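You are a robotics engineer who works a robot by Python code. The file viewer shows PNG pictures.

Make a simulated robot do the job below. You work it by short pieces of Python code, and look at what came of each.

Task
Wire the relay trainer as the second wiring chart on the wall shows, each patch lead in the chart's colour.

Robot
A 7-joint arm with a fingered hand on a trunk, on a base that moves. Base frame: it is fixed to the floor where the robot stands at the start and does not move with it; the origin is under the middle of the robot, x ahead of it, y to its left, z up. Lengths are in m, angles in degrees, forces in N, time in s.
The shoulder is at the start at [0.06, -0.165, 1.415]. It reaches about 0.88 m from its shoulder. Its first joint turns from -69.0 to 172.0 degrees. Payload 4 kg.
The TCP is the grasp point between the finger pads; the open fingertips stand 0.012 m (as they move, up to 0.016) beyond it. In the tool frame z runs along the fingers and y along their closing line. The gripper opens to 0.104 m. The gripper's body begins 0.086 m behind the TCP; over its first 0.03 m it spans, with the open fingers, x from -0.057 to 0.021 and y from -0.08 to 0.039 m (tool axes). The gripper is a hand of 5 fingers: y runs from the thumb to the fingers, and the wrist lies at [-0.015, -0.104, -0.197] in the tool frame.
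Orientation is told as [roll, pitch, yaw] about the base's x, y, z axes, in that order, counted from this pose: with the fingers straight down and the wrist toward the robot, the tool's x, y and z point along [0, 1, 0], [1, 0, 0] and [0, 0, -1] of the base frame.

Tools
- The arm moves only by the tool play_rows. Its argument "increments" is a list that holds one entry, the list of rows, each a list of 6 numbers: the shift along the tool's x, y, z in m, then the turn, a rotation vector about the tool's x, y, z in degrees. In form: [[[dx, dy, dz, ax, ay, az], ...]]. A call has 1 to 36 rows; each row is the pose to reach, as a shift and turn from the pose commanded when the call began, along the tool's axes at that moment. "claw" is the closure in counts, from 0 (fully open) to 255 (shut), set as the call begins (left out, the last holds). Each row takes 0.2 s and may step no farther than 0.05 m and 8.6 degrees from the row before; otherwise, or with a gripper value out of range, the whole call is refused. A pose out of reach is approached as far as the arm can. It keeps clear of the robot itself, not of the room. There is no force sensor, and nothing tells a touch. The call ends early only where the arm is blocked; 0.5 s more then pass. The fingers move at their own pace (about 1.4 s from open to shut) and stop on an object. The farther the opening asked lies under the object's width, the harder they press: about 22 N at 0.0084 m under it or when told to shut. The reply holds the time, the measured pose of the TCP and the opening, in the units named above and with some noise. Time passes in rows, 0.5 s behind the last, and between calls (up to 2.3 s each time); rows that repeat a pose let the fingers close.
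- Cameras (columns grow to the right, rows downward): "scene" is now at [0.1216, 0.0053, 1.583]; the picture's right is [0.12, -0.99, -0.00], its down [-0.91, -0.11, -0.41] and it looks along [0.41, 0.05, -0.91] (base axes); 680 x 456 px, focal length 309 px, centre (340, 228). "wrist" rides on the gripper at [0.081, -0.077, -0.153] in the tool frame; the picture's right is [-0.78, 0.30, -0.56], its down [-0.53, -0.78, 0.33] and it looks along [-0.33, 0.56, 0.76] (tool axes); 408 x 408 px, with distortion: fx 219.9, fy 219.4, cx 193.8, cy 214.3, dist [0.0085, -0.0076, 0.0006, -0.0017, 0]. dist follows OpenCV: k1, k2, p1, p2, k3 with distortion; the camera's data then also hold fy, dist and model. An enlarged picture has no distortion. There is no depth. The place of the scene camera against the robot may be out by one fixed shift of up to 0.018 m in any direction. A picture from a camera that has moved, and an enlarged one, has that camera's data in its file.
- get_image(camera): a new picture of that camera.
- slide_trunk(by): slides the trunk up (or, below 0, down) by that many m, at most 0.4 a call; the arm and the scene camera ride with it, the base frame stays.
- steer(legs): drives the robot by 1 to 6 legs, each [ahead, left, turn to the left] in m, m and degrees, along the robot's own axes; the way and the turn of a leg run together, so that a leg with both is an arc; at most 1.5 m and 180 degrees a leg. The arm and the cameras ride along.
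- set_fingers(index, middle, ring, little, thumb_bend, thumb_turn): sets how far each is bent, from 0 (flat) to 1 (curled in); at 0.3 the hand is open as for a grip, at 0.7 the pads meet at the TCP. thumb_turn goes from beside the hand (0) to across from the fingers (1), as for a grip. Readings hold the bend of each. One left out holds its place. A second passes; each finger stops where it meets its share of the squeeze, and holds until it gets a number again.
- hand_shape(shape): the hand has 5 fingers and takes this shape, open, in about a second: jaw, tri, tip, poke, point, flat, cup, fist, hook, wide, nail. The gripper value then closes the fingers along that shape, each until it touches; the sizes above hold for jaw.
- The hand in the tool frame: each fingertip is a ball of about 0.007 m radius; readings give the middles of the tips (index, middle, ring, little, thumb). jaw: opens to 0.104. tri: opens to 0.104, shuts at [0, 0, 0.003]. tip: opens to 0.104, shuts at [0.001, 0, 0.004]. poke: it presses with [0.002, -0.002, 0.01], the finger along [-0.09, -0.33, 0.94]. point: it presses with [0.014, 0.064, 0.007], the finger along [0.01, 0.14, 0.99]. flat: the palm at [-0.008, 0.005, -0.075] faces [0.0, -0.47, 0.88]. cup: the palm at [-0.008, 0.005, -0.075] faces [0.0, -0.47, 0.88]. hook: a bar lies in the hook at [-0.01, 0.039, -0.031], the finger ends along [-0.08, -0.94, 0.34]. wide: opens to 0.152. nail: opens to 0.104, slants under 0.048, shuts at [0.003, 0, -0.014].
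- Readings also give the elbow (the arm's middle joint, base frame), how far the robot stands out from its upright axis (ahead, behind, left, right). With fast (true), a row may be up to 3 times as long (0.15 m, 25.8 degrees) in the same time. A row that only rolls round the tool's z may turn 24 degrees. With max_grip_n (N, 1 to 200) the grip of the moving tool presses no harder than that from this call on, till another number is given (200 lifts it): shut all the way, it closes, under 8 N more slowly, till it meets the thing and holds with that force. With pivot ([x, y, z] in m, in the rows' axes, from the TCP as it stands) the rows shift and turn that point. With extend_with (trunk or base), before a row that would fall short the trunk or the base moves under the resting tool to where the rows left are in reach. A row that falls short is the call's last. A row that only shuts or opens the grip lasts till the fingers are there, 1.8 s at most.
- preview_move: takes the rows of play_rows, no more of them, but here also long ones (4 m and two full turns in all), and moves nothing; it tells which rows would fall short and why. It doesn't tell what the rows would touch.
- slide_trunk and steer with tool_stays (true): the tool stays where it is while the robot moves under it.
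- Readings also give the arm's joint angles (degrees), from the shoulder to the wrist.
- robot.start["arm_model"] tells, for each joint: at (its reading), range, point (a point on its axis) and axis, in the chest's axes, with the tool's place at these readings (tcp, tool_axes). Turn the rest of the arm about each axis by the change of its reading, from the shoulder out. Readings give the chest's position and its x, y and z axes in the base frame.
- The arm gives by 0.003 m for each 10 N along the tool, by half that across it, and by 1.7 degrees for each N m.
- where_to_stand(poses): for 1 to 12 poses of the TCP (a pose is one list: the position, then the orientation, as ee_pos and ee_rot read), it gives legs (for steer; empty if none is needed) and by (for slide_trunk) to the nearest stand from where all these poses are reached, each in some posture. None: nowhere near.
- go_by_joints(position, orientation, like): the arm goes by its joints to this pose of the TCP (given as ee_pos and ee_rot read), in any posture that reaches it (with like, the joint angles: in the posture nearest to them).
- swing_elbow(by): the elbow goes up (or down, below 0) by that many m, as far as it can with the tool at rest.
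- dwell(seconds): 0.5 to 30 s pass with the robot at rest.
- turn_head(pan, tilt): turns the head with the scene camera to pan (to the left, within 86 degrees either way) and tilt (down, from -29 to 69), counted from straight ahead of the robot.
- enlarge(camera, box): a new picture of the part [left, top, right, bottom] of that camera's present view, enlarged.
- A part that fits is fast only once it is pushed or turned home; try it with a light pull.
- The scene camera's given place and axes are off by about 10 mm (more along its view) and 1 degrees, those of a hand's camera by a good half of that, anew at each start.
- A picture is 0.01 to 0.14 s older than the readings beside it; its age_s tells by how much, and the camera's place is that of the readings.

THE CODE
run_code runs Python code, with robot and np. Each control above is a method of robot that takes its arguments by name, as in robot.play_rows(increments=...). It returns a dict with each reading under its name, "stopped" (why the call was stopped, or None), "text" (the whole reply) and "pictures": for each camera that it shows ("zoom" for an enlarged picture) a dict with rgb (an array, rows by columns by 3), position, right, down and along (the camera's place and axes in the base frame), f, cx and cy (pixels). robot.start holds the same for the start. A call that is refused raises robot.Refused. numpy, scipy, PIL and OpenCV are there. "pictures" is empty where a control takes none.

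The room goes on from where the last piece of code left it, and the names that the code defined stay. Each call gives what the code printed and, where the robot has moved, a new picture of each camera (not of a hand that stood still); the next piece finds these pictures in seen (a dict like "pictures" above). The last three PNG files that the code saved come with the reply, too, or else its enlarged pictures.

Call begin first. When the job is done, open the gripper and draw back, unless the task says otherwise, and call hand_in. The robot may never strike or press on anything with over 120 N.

Request:
begin()

```text
The code runs in /workdir/runs/start0.
t: 0.0
ee_pos: [0.237, -0.2043, 0.9809]
ee_rot: [0.0, 0.0, 0.0]
grip_width: 0.1037
shape: jaw
bend: [0.3, 0.3, 0.3, 0.3, 0.3, 0.97]
fingertips: [[0.0058, 0.0581, 0.003], [-0.0105, 0.06, 0.0038], [-0.0278, 0.0589, -0.0007], [-0.0427, 0.0572, -0.0189], [0.0, -0.0587, 0.0026]]
joint angles: [-51.3, 12.1, 7.8, 142.1, 10.1, -54.2, 5.9]
elbow: [-0.1866, -0.2381, 1.1921]
trunk travel left (down, up): [-0.91, 0.0]
robot x, y, heading: [-0.0009, -0.0032, 0.1]
stands out: [0.313, 0.254, 0.24, 0.3]
chest position: [-0.0005, -0.0041, 1.4166]
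chest axes: [[1.0, 0.0, 0.0006], [0.0, 1.0, 0.0021], [-0.0006, -0.0021, 1.0]]
head pan, tilt: [6.8, 65.9]
at 0 s; pictures: scene, wrist
```

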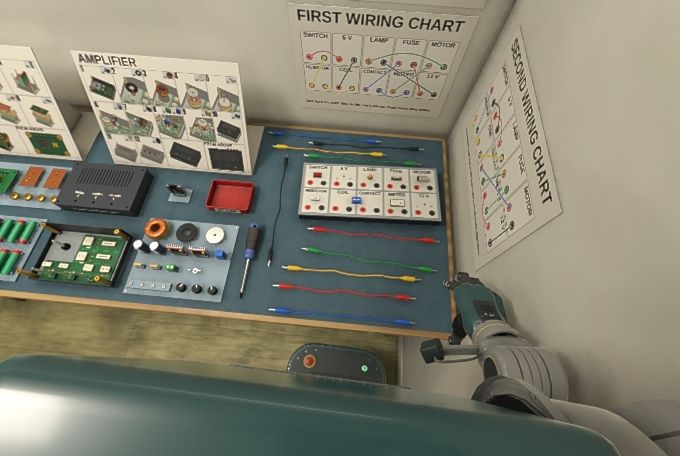

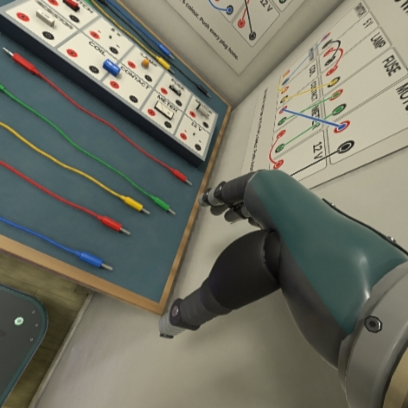

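```python
import json
def show(d,ind=0):
    for k,v in d.items():
        if k=='pictures':
            for c,p in v.items():
                print(c,{a:(b if a!='rgb' else b.shape) for a,b in p.items()})
        elif k=='text': continue
        else: print(k,':',v)
show(robot.start)
r=robot.enlarge(camera='scene',box=[440,10,600,280])
show(r)
from PIL import Image
Image.fromarray(r['pictures']['zoom']['rgb']).save('z1.png')
r=robot.enlarge(camera='scene',box=[280,140,460,240])
Image.fromarray(r['pictures']['zoom']['rgb']).save('z2.png')
r=robot.enlarge(camera='scene',box=[250,110,470,340])
Image.fromarray(r['pictures']['zoom']['rgb']).save('z3.png')
```

```text
stopped : None
t : 0.0
ee_pos : [0.237, -0.2043, 0.9809]
ee_rot : [0.0, 0.0, 0.0]
grip_width : 0.1037
shape : jaw
bend : [0.3, 0.3, 0.3, 0.3, 0.3, 0.97]
fingertips : [[0.0058, 0.0581, 0.003], [-0.0105, 0.06, 0.0038], [-0.0278, 0.0589, -0.0007], [-0.0427, 0.0572, -0.0189], [0.0, -0.0587, 0.0026]]
joint angles : [-51.3, 12.1, 7.8, 142.1, 10.1, -54.2, 5.9]
elbow : [-0.1866, -0.2381, 1.1921]
trunk travel left (down, up) : [-0.91, 0.0]
robot x, y, heading : [-0.0009, -0.0032, 0.1]
stands out : [0.313, 0.254, 0.24, 0.3]
chest position : [-0.0005, -0.0041, 1.4166]
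chest axes : [[1.0, 0.0, 0.0006], [0.0, 1.0, 0.0021], [-0.0006, -0.0021, 1.0]]
head pan, tilt : [6.8, 65.9]
scene {'position': array([0.1216, 0.0053, 1.583 ]), 'right': array([ 0.1188, -0.9929, -0.0021]), 'down': array([-0.9061, -0.1076, -0.4091]), 'along': array([ 0.406 ,  0.0505, -0.9125]), 'f': 309.3, 'cx': 340.0, 'cy': 228.0, 'age_s': 0.019, 'rgb': (456, 680, 3)}
wrist {'position': array([ 0.16  , -0.122 ,  1.1341]), 'right': array([ 0.2954, -0.7761,  0.5573]), 'down': array([-0.777 , -0.5345, -0.3324]), 'along': array([ 0.5557, -0.3348, -0.7609]), 'f': 219.9, 'cx': 193.8, 'cy': 214.3, 'fy': 219.4, 'dist': array([ 0.0085, -0.0076,  0.0006, -0.0017,  0.    ]), 'model': 'radial', 'age_s': 0.038, 'rgb': (408, 408, 3)}
arm_model : {'at': [-51.29, 12.1, 7.83, 142.1, 10.05, -54.21, 5.92], 'range': [[-66.0, 170.0], [-23.0, 147.0], [-147.0, 147.0], [2.0, 144.0], [-164.0, 164.0], [-115.0, 115.0], [-172.0, 172.0]], 'point': [[0.0609, -0.092, 0.0001], [0.0609, -0.162, 0.0002], [-0.017, -0.1835, -0.0621], [-0.1858, -0.2364, -0.2225], [-0.0831, -0.2325, -0.2401], [0.1337, -0.2143, -0.2362], [0.1668, -0.2145, -0.2802]], 'axis': [[0.0, -1.0, 0.0021], [-0.6248, 0.0017, 0.7808], [-0.7634, -0.211, -0.6105], [0.0771, -0.9681, 0.2382], [0.9963, 0.0837, 0.0176], [0.0823, -0.9945, 0.0651], [0.6013, -0.0025, -0.799]], 'slides': [False, False, False, False, False, False, False], 'tcp': [0.238, -0.2, -0.4336], 'tool_axes': [[0.0, 1.0, -0.0031], [1.0, 0.0, -0.0007], [-0.0007, -0.0031, -1.0]]}
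stopped : None
1.69 times; it has an f, cx and cy of its own : 
zoom {'position': array([0.1216, 0.0053, 1.583 ]), 'right': array([ 0.1188, -0.9929, -0.0021]), 'down': array([-0.9061, -0.1076, -0.4091]), 'along': array([ 0.406 ,  0.0505, -0.9125]), 'f': 522.3, 'cx': 105.8, 'cy': 368.2, 'age_s': 0.019, 'rgb': (456, 680, 3)}
at 0 s; pictures: z1.png, z2.png, z3.png
```

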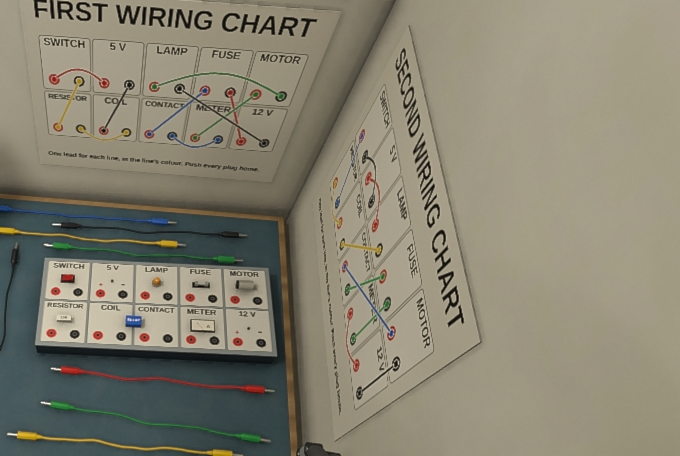

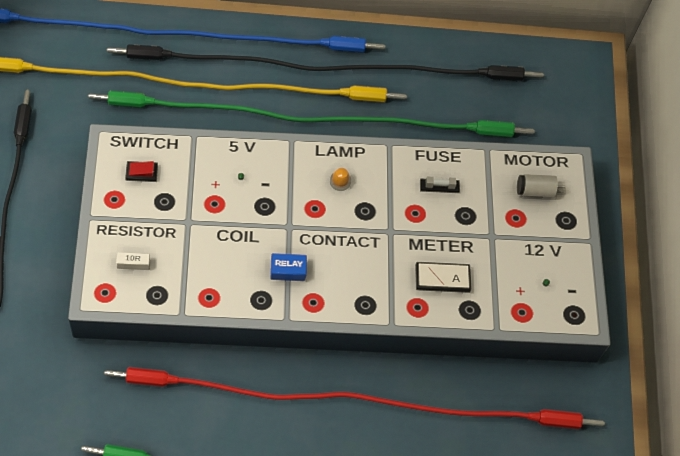

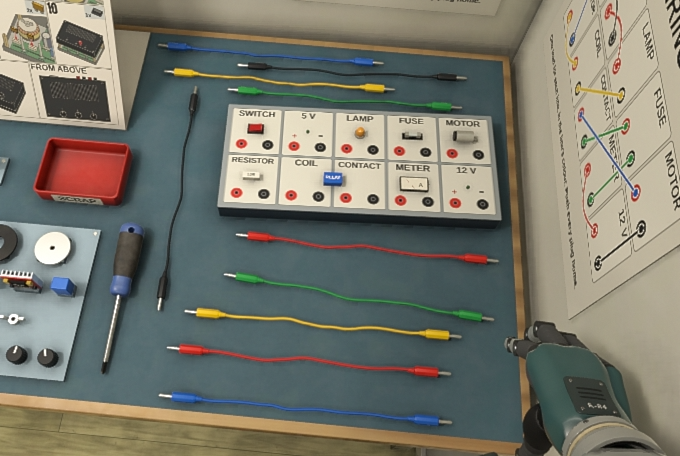

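```python
import cv2
S0=robot.start['pictures']['scene']; W0=robot.start['pictures']['wrist']
r=robot.turn_head(pan=-45,tilt=50)
show(r)
```

```text
stopped : None
t : 1.6
ee_pos : [0.2372, -0.2042, 0.981]
ee_rot : [0.0, -0.1, 0.0]
grip_width : 0.1037
shape : jaw
bend : [0.3, 0.3, 0.3, 0.3, 0.3, 0.97]
fingertips : [[0.0058, 0.0581, 0.003], [-0.0105, 0.06, 0.0038], [-0.0278, 0.0589, -0.0007], [-0.0427, 0.0572, -0.0189], [0.0, -0.0587, 0.0026]]
joint angles : [-51.3, 12.1, 7.8, 142.1, 10.1, -54.2, 5.9]
elbow : [-0.1873, -0.2421, 1.1908]
trunk travel left (down, up) : [-0.91, 0.0]
robot x, y, heading : [-0.0009, -0.0032, 0.1]
stands out : [0.313, 0.254, 0.24, 0.3]
chest position : [-0.0005, -0.0042, 1.4166]
chest axes : [[1.0, 0.0, 0.0007], [0.0, 1.0, 0.0022], [-0.0007, -0.0022, 1.0]]
head pan, tilt : [-44.9, 50.0]
at 2 s; pictures: scene, wrist
```

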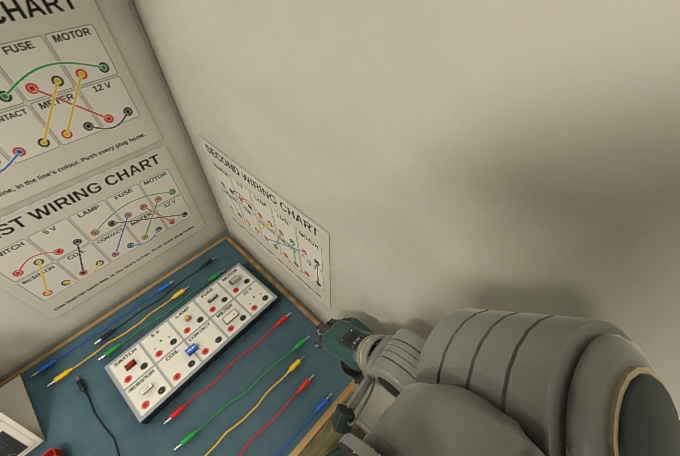

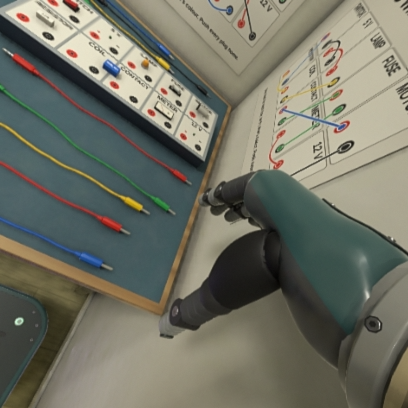

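```python
def save(p,name):
    Image.fromarray(p['rgb'] if isinstance(p,dict) else p).save(name)
def zoom(cam,box,name=None):
    p=robot.enlarge(camera=cam,box=list(box))['pictures']['zoom']
    if name: save(p,name)
    return p
S1=seen['scene']
Z=zoom('scene',[185,125,345,320],'z1.png')
Zw=zoom('wrist',[240,0,408,190],'z2.png')
r=robot.turn_head(pan=0,tilt=20)
S2=r['pictures']['scene']
```

```text
Traceback (most recent call last):
  File "code3", line 12, in <module>
    S2=r['pictures']['scene']
       ~~~~~~~~~~~~~^^^^^^^^^
KeyError: 'scene'
at 3 s; pictures: scene, wrist, z1.png, z2.png
```

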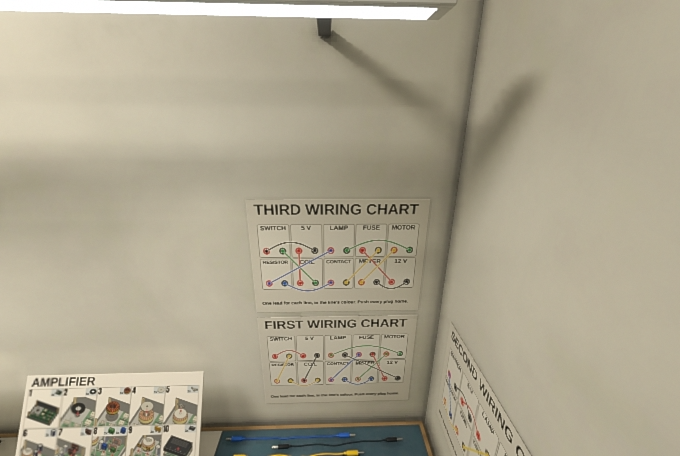

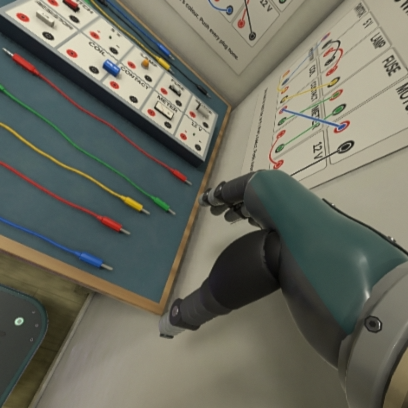

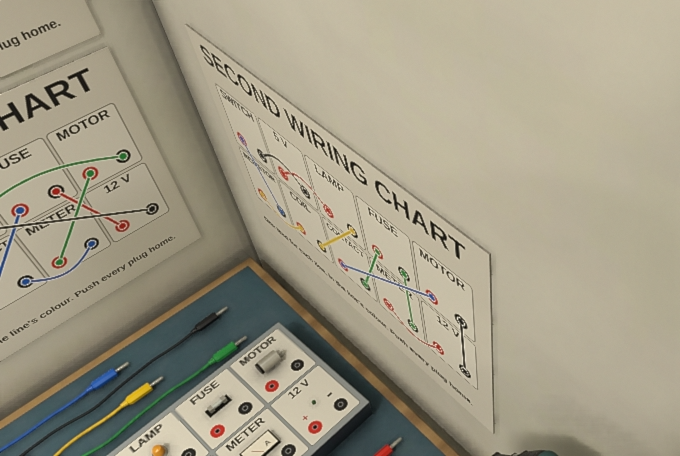

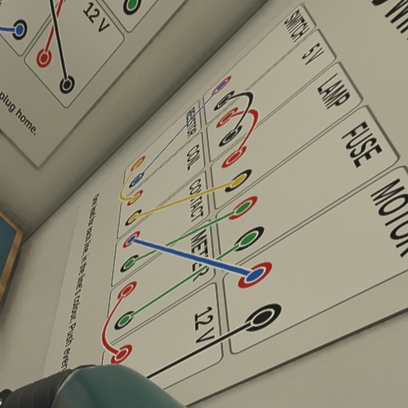

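```python
def ray(p,u,v):
    if 'dist' in p and p.get('dist') is not None:
        K=np.array([[p['f'],0,p['cx']],[0,p.get('fy',p['f']),p['cy']],[0,0,1]])
        xy=cv2.undistortPoints(np.array([[[u,v]]],float),K,np.array(p['dist'],float))[0,0]
    else:
        xy=[(u-p['cx'])/p['f'],(v-p['cy'])/p.get('fy',p['f'])]
    d=xy[0]*np.array(p['right'])+xy[1]*np.array(p['down'])+np.array(p['along'])
    return np.array(p['position']),d/np.linalg.norm(d)
def onz(p,u,v,z):
    o,d=ray(p,u,v); return o+d*(z-o[2])/d[2]
def proj(p,X):
    X=np.asarray(X,float); sh=X.shape[:-1]
    Y=X.reshape(-1,3)-p['position']
    c=np.stack([Y@p['right'],Y@p['down'],Y@p['along']],1)
    x=c[:,0]/c[:,2]; y=c[:,1]/c[:,2]
    if p.get('dist') is not None:
        k1,k2,p1,p2,k3=p['dist']; r2=x*x+y*y; g=1+k1*r2+k2*r2*r2+k3*r2**3
        x,y=x*g+2*p1*x*y+p2*(r2+2*x*x), y*g+p1*(r2+2*y*y)+2*p2*x*y
    return np.stack([x*p['f']+p['cx'],y*p.get('fy',p['f'])+p['cy']],1).reshape(sh+(2,))
def tri(obs):
    A=np.zeros((3,3));b=np.zeros(3);R=[]
    for p,u,v in obs:
        o,d=ray(p,u,v);M=np.eye(3)-np.outer(d,d);A+=M;b+=M@o;R.append((o,M))
    X=np.linalg.solve(A,b)
    return X,[round(float(np.linalg.norm(M@(X-o))),4) for o,M in R]
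print(tri([(S0,444,139),(W0,231,105)]))
print(tri([(S0,451,339),(W0,164,317)]))
print(tri([(S0,431,213),(W0,198,147)]))
print(tri([(S0,307,210),(W0,22,18)]))
print(tri([(S0,439,242),(W0,191,184)]))
print(tri([(S0,416,323),(W0,112,268)]))
print(tri([(S0,511,225),(W0,345,147)]))
r=robot.turn_head(pan=-30,tilt=55)
p=robot.get_image(camera='scene')['pictures']['scene']
# rectify onto the wall
def rect(p,o,eu,ev,w,h,res):
    uu,vv=np.meshgrid(np.arange(w)*res,np.arange(h)*res)
    X=np.array(o)+uu[...,None]*np.array(eu)+vv[...,None]*np.array(ev)
    m=proj(p,X).astype(np.float32)
    return cv2.remap(p['rgb'],m[...,0],m[...,1],cv2.INTER_CUBIC)
```

```text
(array([ 0.81650694, -0.24866517,  0.80168664]), [0.0058, 0.0058])
(array([ 0.18445963, -0.18356398,  1.00485812]), [0.0046, 0.0046])
(array([ 0.52937871, -0.20069457,  0.83312233]), [0.0073, 0.0073])
(array([0.50777217, 0.14045481, 0.82365342]), [0.0061, 0.0061])
(array([ 0.45651127, -0.22802785,  0.80857614]), [0.0069, 0.0069])
(array([ 0.24938485, -0.18050172,  0.75643271]), [0.0061, 0.0061])
(array([ 0.39016647, -0.27909816,  1.07059327]), [0.0046, 0.0046])
at 5 s; pictures: scene, wrist
```

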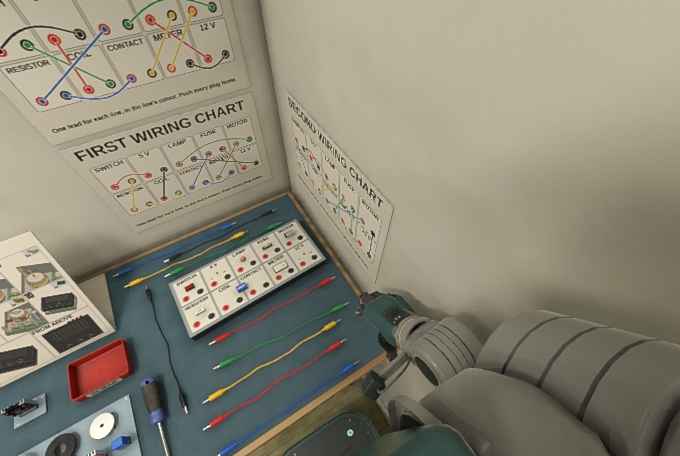

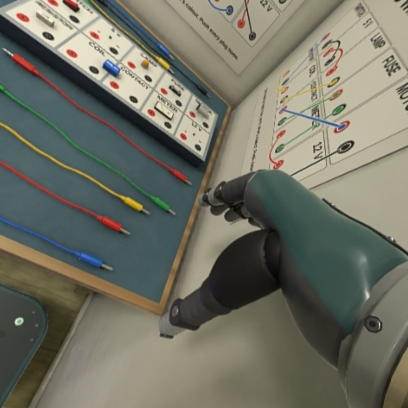

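```python
def rectm(ps,o,eu,ev,w,h,res):
    uu,vv=np.meshgrid(np.arange(w)*res,np.arange(h)*res)
    X=np.array(o)+uu[...,None]*np.array(eu)+vv[...,None]*np.array(ev)
    out=np.zeros((h,w,3),np.uint8)
    for p in ps:
        m=proj(p,X).astype(np.float32)
        H,W=p['rgb'].shape[:2]
        ok=(m[...,0]>1)&(m[...,0]<W-2)&(m[...,1]>1)&(m[...,1]<H-2)
        im=cv2.remap(p['rgb'],m[...,0],m[...,1],cv2.INTER_CUBIC)
        out[ok]=im[ok]
    return out
ps=[seen['scene']]+[zoom('scene',b) for b in ([275,100,388,176],[285,160,398,236],[295,215,408,291])]
save(rectm(ps,[0.86,-0.29,1.25],[-1,0,0],[0,0,-1],1200,900,0.0005),'z1.png')
ps=[seen['wrist']]+[zoom('wrist',b) for b in ([260,20,360,120],[260,90,360,190])]
save(rectm(ps,[0.86,-0.29,1.25],[-1,0,0],[0,0,-1],1200,900,0.0005),'z2.png')
```

```text
at 5 s; pictures: z1.png, z2.png
```

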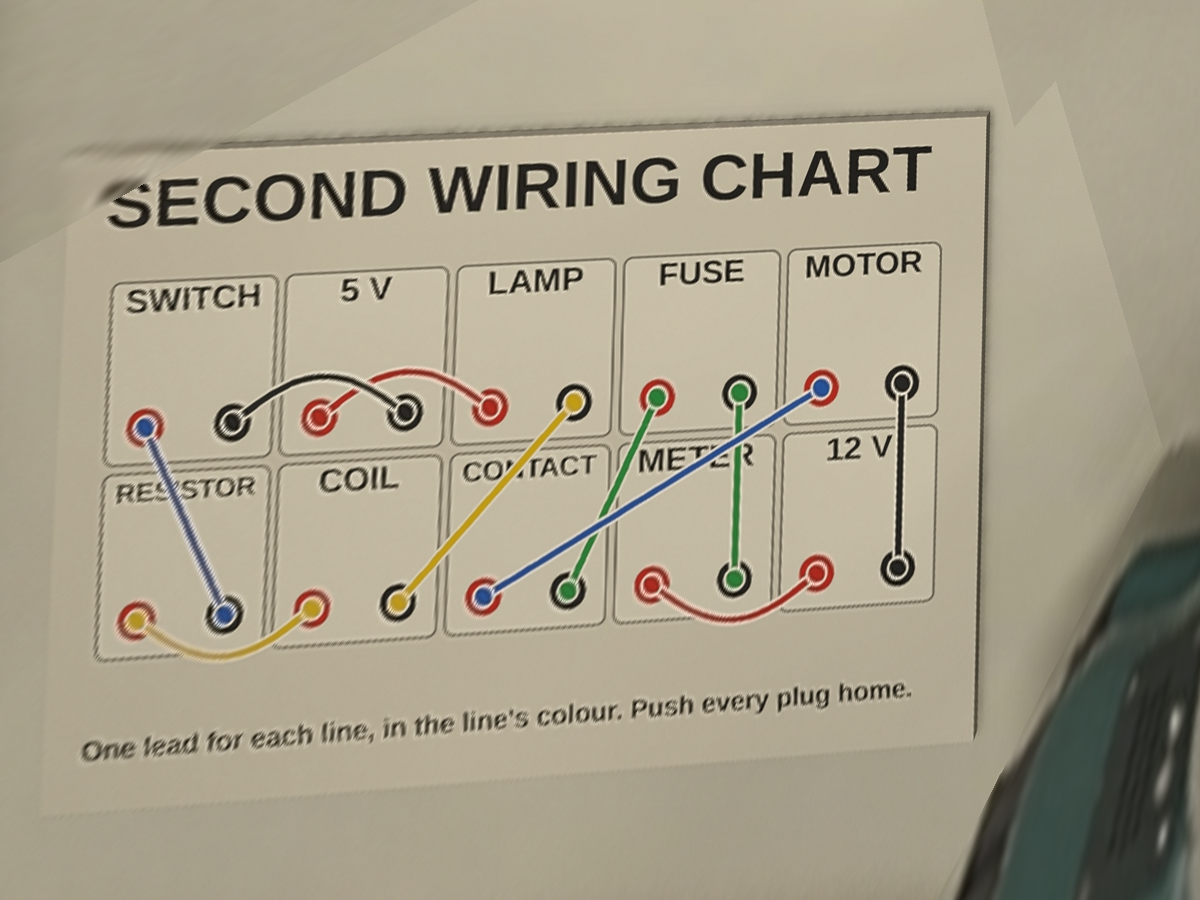

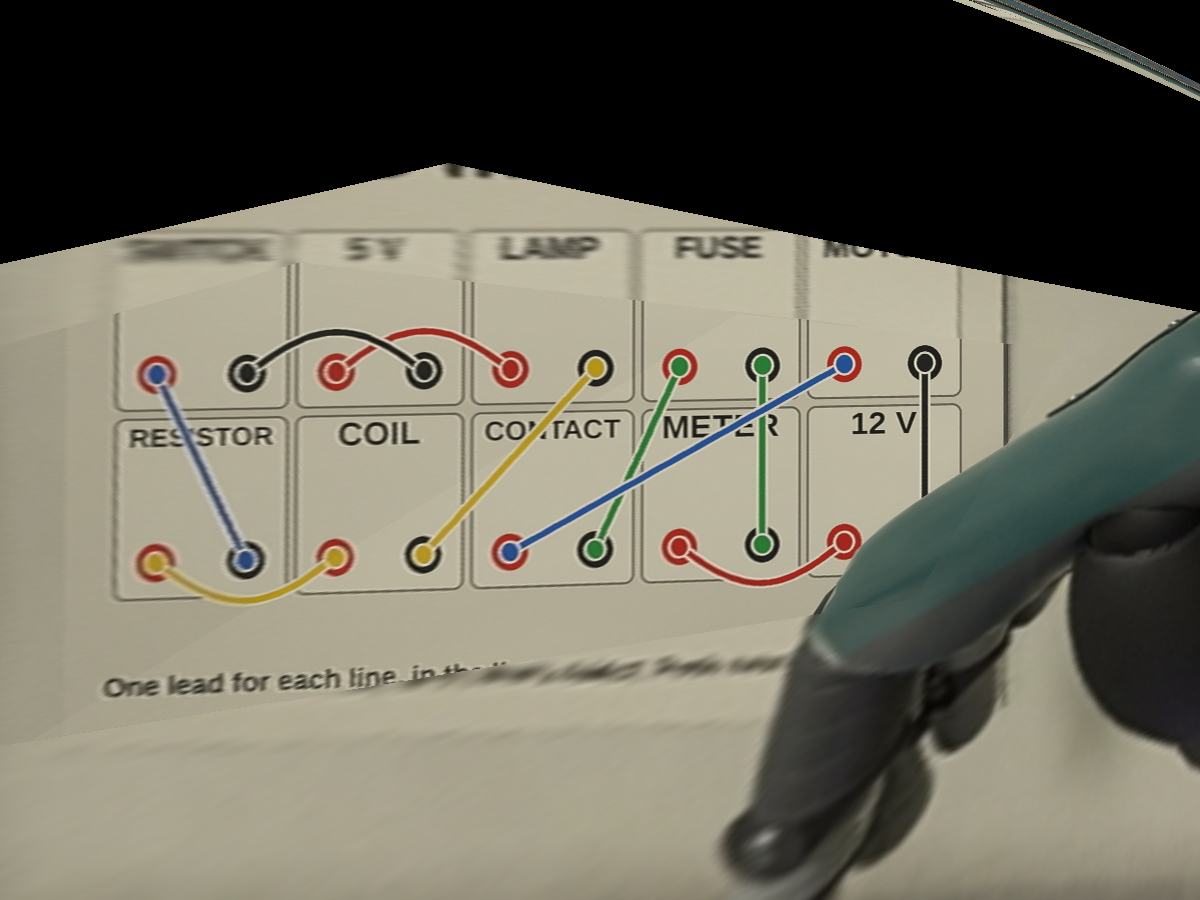

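```python
import time,datetime,os
print(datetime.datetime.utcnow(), os.cpu_count())
from scipy.spatial.transform import Rotation as Rot, Slerp
R0=np.array([[0,1,0],[1,0,0],[0,0,-1]],float).T
def rpy2R(r): return Rot.from_euler('xyz',r,degrees=True).as_matrix()@R0
def R2rpy(R): return Rot.from_matrix(R@R0.T).as_euler('xyz',degrees=True)
np.set_printoptions(precision=4,suppress=True,linewidth=160)
CH=[('blue','T0','B1'),('black','T1','T3'),('red','T2','T4'),('yellow','B0','B2'),('yellow','T5','B3'),('blue','B4','T8'),('green','T6','B5'),('green','T7','B7'),('red','B6','B8'),('black','T9','B9')]
class G: pass
g=G(); g.p=np.array([0.237,-0.2043,0.9809]); g.R=rpy2R([0,0,0]); g.r=None
def brief(r):
    print('t',r['t'],'pos',r['ee_pos'],'rot',r['ee_rot'],'w',r['grip_width'],'q',r['joint angles'],'elb',r['elbow'],'stop',r['stopped'])
def rows_for(way,step=0.02,astep=6.0,p0=None,Rs=None):
    p0=g.p if p0 is None else p0; Rs=g.R if Rs is None else Rs
    out=[];pa,Ra=p0,Rs
    for pb,Rb in way:
        pb=np.array(pb,float)
        rv=Rot.from_matrix(Ra.T@Rb).as_rotvec()
        n=max(1,int(np.ceil(max(np.linalg.norm(pb-pa)/step,np.degrees(np.linalg.norm(rv))/astep)-1e-6)))
        for i in range(1,n+1):
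            out.append((pa+(pb-pa)*i/n,Ra@Rot.from_rotvec(rv*i/n).as_matrix()))
        pa,Ra=pb,Rb
    return out
def rel(poses):
    return [[float(v) for v in np.r_[g.R.T@(p-g.p),Rot.from_matrix(g.R.T@R).as_rotvec(degrees=True)]] for p,R in poses]
def play(poses,**kw):
    r=None
    for i in range(0,len(poses),36):
        ch=poses[i:i+36]
        r=robot.play_rows(increments=[rel(ch)],**kw)
        g.r=r; g.p,g.R=ch[-1][0].copy(),ch[-1][1].copy()
        e=np.linalg.norm(np.array(r['ee_pos'])-g.p); ea=np.degrees(Rot.from_matrix(g.R.T@rpy2R(r['ee_rot'])).magnitude())
        if r['stopped'] or e>0.008 or ea>4:
            print('!!! off',e,ea,r['text']); 
            if r['stopped']:
                g.p=np.array(r['ee_pos']); g.R=rpy2R(r['ee_rot'])
            raise RuntimeError('move fell short')
    return r
def move(p=None,R=None,step=0.02,astep=6.0,**kw):
    p=g.p if p is None else np.array(p,float); R=g.R if R is None else R
    if np.shape(R)==(3,): R=rpy2R(R)
    return play(rows_for([(p,R)],step,astep),**kw)
def sync(r):
    g.r=r; g.p=np.array(r['ee_pos']); g.R=rpy2R(r['ee_rot'])
r=move([0.27,-0.12,1.03]); brief(r); print(r['text']); print(r['pictures'].keys())
r=robot.steer(legs=[[0,0.2,0]]); sync(r); print(r['text'])
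r=robot.turn_head(pan=-15,tilt=58)
```

```text
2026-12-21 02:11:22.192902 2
!!! off 0.0798530525402755 0.1 t: 6.0
ee_pos: [0.2451, -0.1849, 0.9907]
ee_rot: [0.0, -0.1, 0.0]
grip_width: 0.1039
shape: jaw
bend: [0.3, 0.3, 0.3, 0.3, 0.3, 0.97]
fingertips: [[0.0058, 0.0581, 0.003], [-0.0105, 0.06, 0.0038], [-0.0278, 0.0589, -0.0007], [-0.0427, 0.0572, -0.0189], [0.0, -0.0587, 0.0026]]
joint angles: [-48.8, 12.7, 3.4, 143.9, 5.0, -58.1, 9.8]
elbow: [-0.1766, -0.2414, 1.1794]
out of reach, approached as far as the arm can: row 2 (row 2: joint 4 at its end (1 is at the shoulder); short by 0.014 m and 0.0 degrees)
joints allow a turn about the tool's z of: [0.0, -300.0]
trunk travel left (down, up): [-0.91, 0.0]
robot x, y, heading: [-0.0009, -0.0032, 0.1]
stands out: [0.321, 0.246, 0.24, 0.302]
chest position: [-0.0005, -0.004, 1.4163]
chest axes: [[1.0, 0.0, 0.0007], [0.0, 1.0, 0.0021], [-0.0007, -0.0021, 1.0]]
head pan, tilt: [-30.0, 54.9]
Traceback (most recent call last):
  File "code6", line 46, in <module>
    r=move([0.27,-0.12,1.03]); brief(r); print(r['text']); print(r['pictures'].keys())
  File "code6", line 43, in move
    return play(rows_for([(p,R)],step,astep),**kw)
  File "code6", line 38, in play
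    raise RuntimeError('move fell short')
RuntimeError: move fell short
at 6 s; pictures: scene, wrist
```

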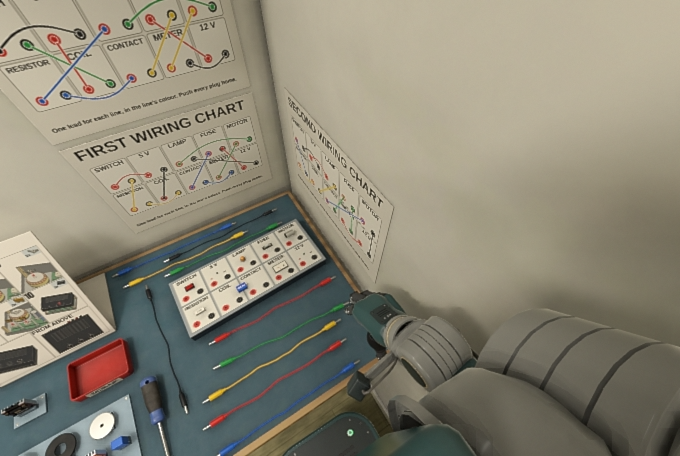

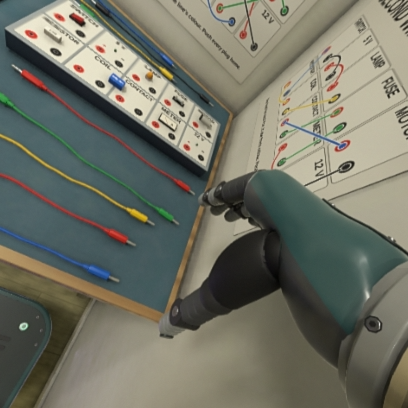

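```python
def play(poses,tol=0.008,**kw):
    r=None
    for i in range(0,len(poses),36):
        ch=poses[i:i+36]
        r=robot.play_rows(increments=[rel(ch)],**kw)
        g.r=r; g.p,g.R=ch[-1][0].copy(),ch[-1][1].copy()
        e=np.linalg.norm(np.array(r['ee_pos'])-g.p); ea=np.degrees(Rot.from_matrix(g.R.T@rpy2R(r['ee_rot'])).magnitude())
        if r['stopped'] or 'out of reach' in r['text']:
            print('!!! off',e,ea,r['text']); sync(r)
            raise RuntimeError('move fell short')
        if e>tol or ea>4:
            print('!!! off',e,ea,r['text'])
            raise RuntimeError('move is off')
    return r
sync(g.r)
r=robot.steer(legs=[[0,0.2,0]]); sync(r); print(r['text'])
r=move([0.36,0.0,0.99]); print(r['text'])
r=robot.turn_head(pan=-15,tilt=58)
```

```text
t: 8.2
ee_pos: [0.2449, 0.0158, 0.9906]
ee_rot: [0.0, -0.1, -0.1]
grip_width: 0.1039
shape: jaw
bend: [0.3, 0.3, 0.3, 0.3, 0.3, 0.97]
fingertips: [[0.0058, 0.0581, 0.003], [-0.0105, 0.06, 0.0038], [-0.0278, 0.0589, -0.0007], [-0.0427, 0.0572, -0.0189], [0.0, -0.0587, 0.0026]]
joint angles: [-48.8, 12.7, 3.4, 143.9, 5.1, -58.1, 9.8]
elbow: [-0.1776, -0.0396, 1.1822]
trunk travel left (down, up): [-0.91, 0.0]
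robot x, y, heading: [0.0021, 0.1987, 0.0]
stands out: [0.322, 0.246, 0.24, 0.302]
chest position: [0.0005, 0.1972, 1.4152]
chest axes: [[1.0, -0.0018, 0.0006], [0.0018, 1.0, 0.0019], [-0.0006, -0.0019, 1.0]]
head pan, tilt: [-30.0, 54.9]
t: 10.4
ee_pos: [0.3588, -0.0007, 0.9909]
ee_rot: [0.0, 0.0, -0.1]
grip_width: 0.1039
shape: jaw
bend: [0.3, 0.3, 0.3, 0.3, 0.3, 0.97]
fingertips: [[0.0058, 0.0581, 0.003], [-0.0105, 0.06, 0.0038], [-0.0278, 0.0589, -0.0007], [-0.0427, 0.0572, -0.0189], [0.0, -0.0587, 0.0026]]
joint angles: [-23.4, 16.5, 2.2, 132.6, 10.5, -71.6, 10.0]
elbow: [-0.0509, -0.0608, 1.1081]
joints allow a turn about the tool's z of: [40.0, -270.0]
trunk travel left (down, up): [-0.91, 0.0]
robot x, y, heading: [0.0021, 0.1988, 0.0]
stands out: [0.436, 0.24, 0.24, 0.327]
chest position: [0.0009, 0.1971, 1.4143]
chest axes: [[1.0, -0.0018, -0.0004], [0.0018, 1.0, 0.0023], [0.0004, -0.0023, 1.0]]
head pan, tilt: [-30.0, 54.9]
at 12 s; pictures: scene, wrist
```

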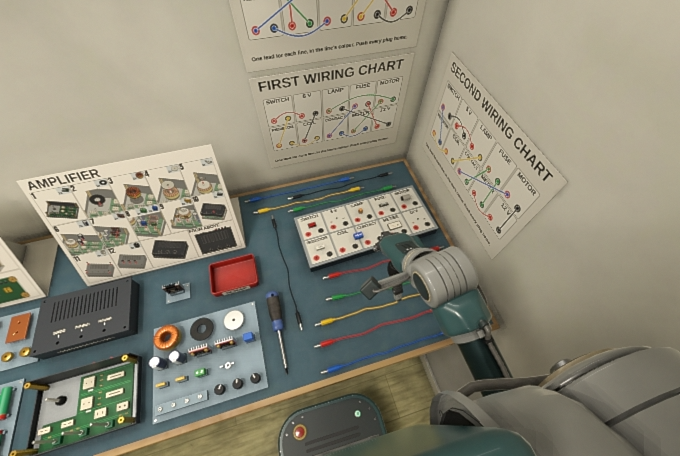

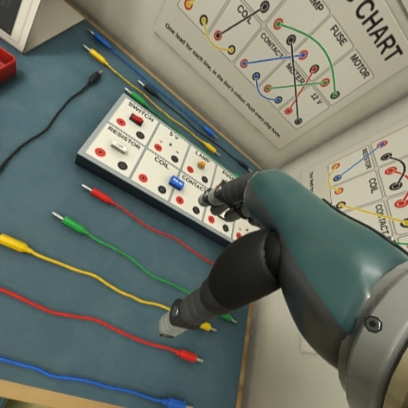

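```python
def hold(n=1,**kw):
    r=robot.play_rows(increments=[[[0,0,0,0,0,0]]*n],**kw); g.r=r; return r
def fing(r): print(r['shape'],'w',r['grip_width'],'bend',r['bend'],'tips',r['fingertips'])
def tile(ims,cols,size=None):
    ims=[(i['rgb'] if isinstance(i,dict) else i) for i in ims]
    if size: ims=[cv2.resize(i,size,interpolation=cv2.INTER_AREA) for i in ims]
    h=max(i.shape[0] for i in ims); w=max(i.shape[1] for i in ims)
    rows=(len(ims)+cols-1)//cols
    o=np.zeros((rows*h,cols*w,3),np.uint8)
    for k,i in enumerate(ims): o[k//cols*h:k//cols*h+i.shape[0],k%cols*w:k%cols*w+i.shape[1]]=i
    return o
ims=[]
for sh in ['tip','nail','tri']:
    r=robot.hand_shape(shape=sh); fing(r)
    for c in [130,190,230,255]:
        r=hold(3,claw=c); print(c,end=' '); fing(r)
        if c in (190,255): ims.append(zoom('wrist',[120,160,290,330]))
save(tile([ims[i] for i in (0,2,4,1,3,5)],3),'z1.png')
```

```text
tip w 0.0977 bend [0.31, 0.9, 0.92, 0.92, 0.3, 0.97] tips [[0.0005, 0.0576, 0.0027], [-0.0086, -0.0029, -0.0429], [-0.0252, -0.0083, -0.0511], [-0.0363, -0.0086, -0.0562], [0.0, -0.0587, 0.0026]]
130 tip w 0.0498 bend [0.5, 0.93, 0.95, 0.96, 0.5, 1.0] tips [[0.0011, 0.0323, 0.0044], [-0.0097, -0.0037, -0.047], [-0.0247, -0.0071, -0.0553], [-0.0363, -0.0083, -0.0617], [-0.0002, -0.0327, 0.003]]
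190 tip w 0.026 bend [0.59, 0.93, 0.95, 0.96, 0.6, 1.0] tips [[-0.0001, 0.0203, 0.0035], [-0.0097, -0.0037, -0.047], [-0.0247, -0.0071, -0.0553], [-0.0375, -0.0083, -0.0611], [-0.0002, -0.0222, 0.0028]]
230 tip w 0.0103 bend [0.65, 0.93, 0.95, 0.96, 0.66, 1.0] tips [[0.0007, 0.0117, 0.0041], [-0.0097, -0.0037, -0.047], [-0.0249, -0.0075, -0.0558], [-0.0366, -0.0087, -0.0626], [0.0001, -0.0136, 0.0031]]
255 tip w 0.0001 bend [0.71, 0.96, 0.99, 1.0, 0.71, 1.0] tips [[0.0017, 0.0028, 0.0041], [-0.0092, -0.0035, -0.0519], [-0.0247, -0.0065, -0.0608], [-0.0352, -0.0073, -0.0668], [-0.0032, -0.0057, 0.0016]]
nail w 0.0963 bend [0.34, 0.93, 0.96, 0.98, 0.32, 1.0] tips [[-0.0003, 0.0505, 0.0043], [-0.0087, -0.0038, -0.0475], [-0.0257, -0.0078, -0.0564], [-0.036, -0.0079, -0.0635], [0.0001, -0.0536, 0.0032]]
130 nail w 0.0519 bend [0.58, 0.93, 0.96, 0.97, 0.38, 1.0] tips [[0.0001, 0.0317, -0.0123], [-0.0086, -0.0041, -0.0472], [-0.0249, -0.0072, -0.0561], [-0.0369, -0.008, -0.0621], [0.0005, -0.0317, -0.0117]]
190 nail w 0.0261 bend [0.71, 0.93, 0.95, 0.96, 0.5, 1.0] tips [[0.0018, 0.0204, -0.0128], [-0.0086, -0.0041, -0.0472], [-0.0243, -0.0065, -0.0545], [-0.0363, -0.0081, -0.0606], [0.0021, -0.0212, -0.0151]]
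230 nail w 0.0101 bend [0.74, 0.93, 0.95, 0.96, 0.5, 1.0] tips [[0.0038, 0.0117, -0.0143], [-0.0086, -0.0041, -0.0472], [-0.0243, -0.0065, -0.0545], [-0.0377, -0.0081, -0.0616], [0.0034, -0.0121, -0.0146]]
255 nail w 0.0001 bend [0.77, 0.96, 0.98, 0.99, 0.51, 1.0] tips [[0.0041, 0.003, -0.0131], [-0.0085, -0.0041, -0.0519], [-0.0258, -0.0067, -0.0607], [-0.036, -0.008, -0.0654], [0.0016, -0.0058, -0.0149]]
tri w 0.0935 bend [0.32, 0.37, 0.97, 0.97, 0.34, 0.97] tips [[0.0071, 0.0564, 0.0042], [-0.009, 0.0499, 0.0037], [-0.024, -0.0081, -0.0589], [-0.0362, -0.008, -0.0637], [0.0008, -0.0563, 0.0034]]
130 tri w 0.0512 bend [0.5, 0.51, 0.95, 0.96, 0.5, 1.0] tips [[0.0089, 0.0333, 0.0029], [-0.0088, 0.0318, 0.0043], [-0.0249, -0.0066, -0.0563], [-0.0359, -0.0077, -0.0629], [0.0002, -0.0328, 0.0025]]
190 tri w 0.0255 bend [0.6, 0.6, 0.95, 0.96, 0.6, 1.0] tips [[0.0087, 0.0195, 0.0044], [-0.0092, 0.0197, 0.0042], [-0.0255, -0.0067, -0.0548], [-0.0372, -0.0073, -0.0616], [0.0003, -0.0209, 0.0033]]
230 tri w 0.0094 bend [0.66, 0.66, 0.95, 0.96, 0.66, 1.0] tips [[0.0083, 0.0122, 0.0037], [-0.0091, 0.012, 0.004], [-0.0255, -0.0067, -0.0548], [-0.0367, -0.0076, -0.0613], [0.0001, -0.0126, 0.0036]]
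255 tri w 0.0 bend [0.7, 0.72, 0.98, 0.99, 0.71, 1.0] tips [[0.0036, 0.0046, 0.0034], [-0.0099, 0.001, 0.0029], [-0.0253, -0.0063, -0.0608], [-0.0366, -0.0074, -0.0656], [-0.0013, -0.0023, 0.002]]
at 35 s; pictures: scene, wrist, z1.png
```

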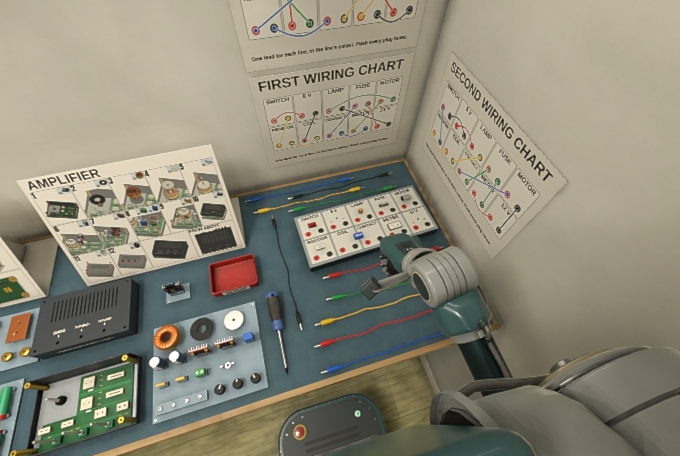

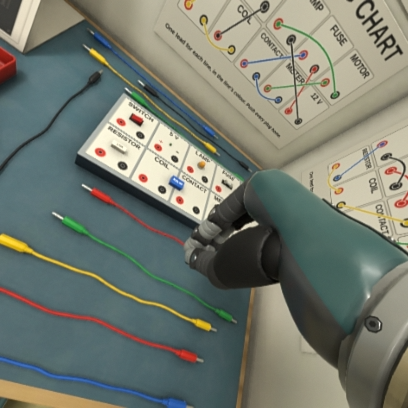

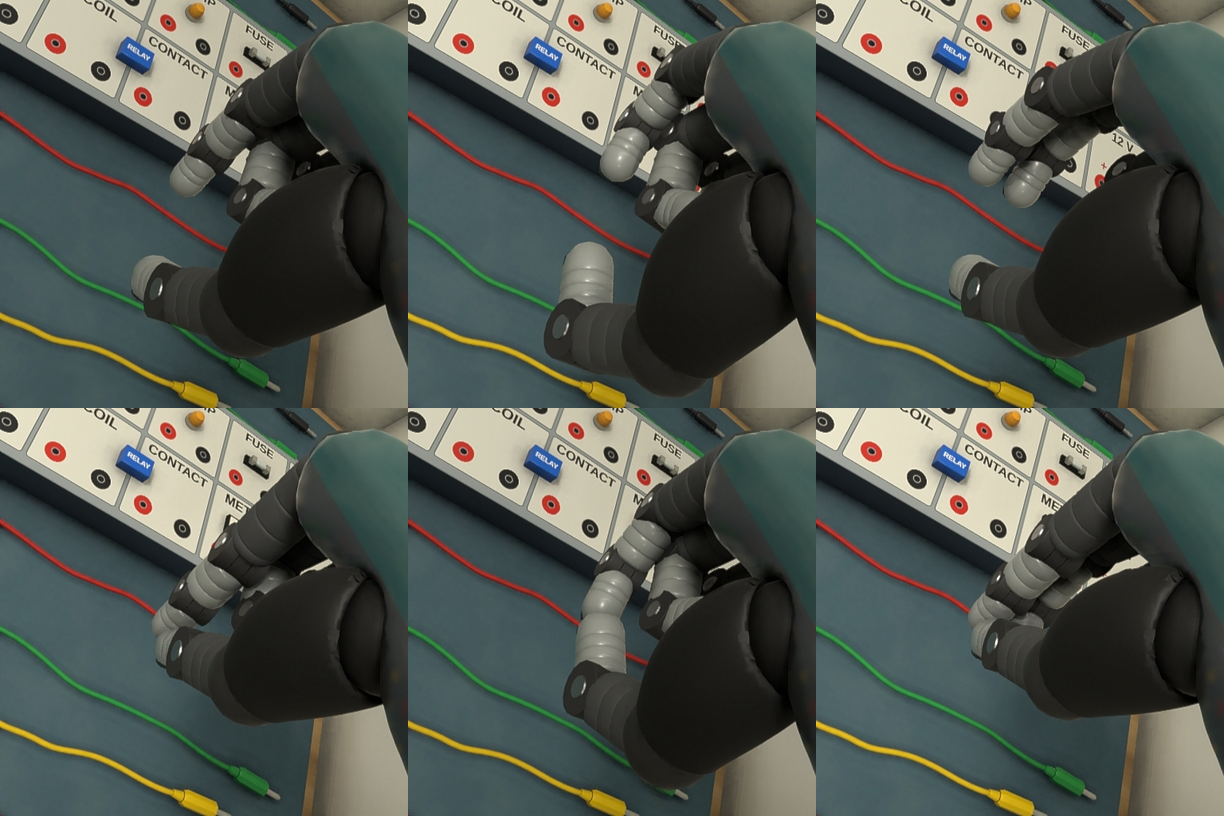

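```python
robot.hand_shape(shape='tri'); r=hold(2,claw=190)
AM=robot.start['arm_model']
Q0=np.array(AM['at']); AX=np.array(AM['axis']); AX/=np.linalg.norm(AX,axis=1)[:,None]; PT=np.array(AM['point']); RG=np.array(AM['range'])
def rodr(a,t):
    K=np.array([[0,-a[2],a[1]],[a[2],0,-a[0]],[-a[1],a[0],0]]); return np.eye(3)+np.sin(t)*K+(1-np.cos(t))*K@K
TA=np.array(AM['tool_axes']).T; U,_,Vt=np.linalg.svd(TA); TA=U@Vt
def fk(q,full=False):
    R=np.eye(3);t=np.zeros(3);P=[];A=[]
    for i in range(7):
        P.append(R@PT[i]+t);A.append(R@AX[i])
        Ri=rodr(AX[i],np.radians(q[i]-Q0[i]))
        t=t+R@(PT[i]-Ri@PT[i]); R=R@Ri
    p=R@np.array(AM['tcp'])+t
    return (p,R@TA,np.array(P),np.array(A)) if full else (p,R@TA)
def chest(r=None):
    r=r or g.r
    return np.array(r['chest position']),np.array(r['chest axes']).T
c,Rc=chest(); p,R=fk(r['joint angles']); print(c+Rc@p,R2rpy(Rc@R),r['ee_pos'],r['ee_rot'])
print(fk([0,0,0,0,0,0,0],True))
r=move([0.30,-0.04,0.93]); brief(r)
W=robot.get_image(camera='wrist')['pictures']['wrist']
def zat(cam,X,half,p=None):
    p=p or robot.get_image(camera=cam)['pictures'][cam]
    u,v=proj(p,X)
    H,Wd=p['rgb'].shape[:2]
    hx=half*Wd/H
    u=np.clip(u,hx,Wd-hx); v=np.clip(v,half,H-half)
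    return zoom(cam,[int(round(u-hx)),int(round(v-half)),int(round(u+hx)),int(round(v+half))])
```

```text
[0.3609 0.0003 0.9909] [-0.0354  0.0307 -0.0901] [0.3588, -0.0007, 0.991] [0.0, 0.0, -0.1]
(array([ 0.0251, -0.149 , -0.8801]), array([[-0.0001,  0.7981, -0.6025],
       [ 1.    , -0.0013, -0.0018],
       [-0.0022, -0.6025, -0.7981]]), array([[ 0.0609, -0.092 ,  0.0001],
       [ 0.0609, -0.162 ,  0.0002],
       [ 0.0609, -0.1622, -0.1018],
       [ 0.0807, -0.1627, -0.3398],
       [ 0.0607, -0.1629, -0.4421],
       [ 0.0606, -0.1634, -0.6597],
       [ 0.0605, -0.1636, -0.7148]]), array([[ 0.    , -1.    ,  0.0021],
       [-1.    ,  0.0001,  0.0008],
       [-0.0007, -0.0022, -1.    ],
       [ 0.    , -1.    ,  0.0022],
       [-0.0008, -0.0022, -1.    ],
       [ 0.    , -1.    ,  0.0023],
       [-0.0008, -0.0022, -1.    ]]))
t 39.7 pos [0.3019, -0.0405, 0.9298] rot [0.0, -0.1, -0.1] w 0.0247 q [-38.0, 18.6, 7.9, 127.1, 15.7, -52.6, 6.4] elb [-0.1225, -0.0733, 1.1501] stop None
at 40 s; pictures: scene, wrist
```

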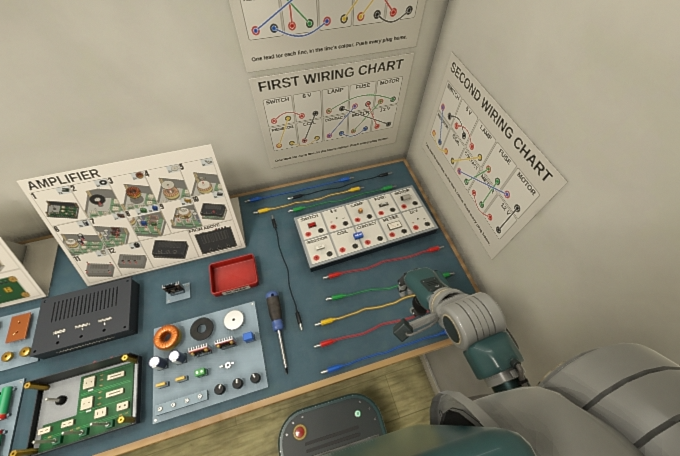

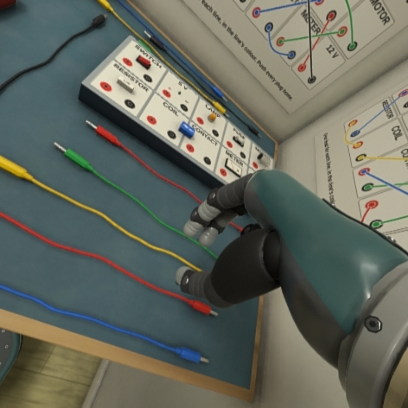

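```python
a=zoom('wrist',[45,110,113,178]); b=zoom('wrist',[160,300,228,368]); c_=zoom('wrist',[90,50,158,118]); d=zoom('wrist',[0,135,68,203])
save(tile([a,b,c_,d],2,(600,600)),'z1.png')
e=zoom('scene',[290,180,445,280]); save(e,'z2.png')
```

```text
at 40 s; pictures: z1.png, z2.png
```

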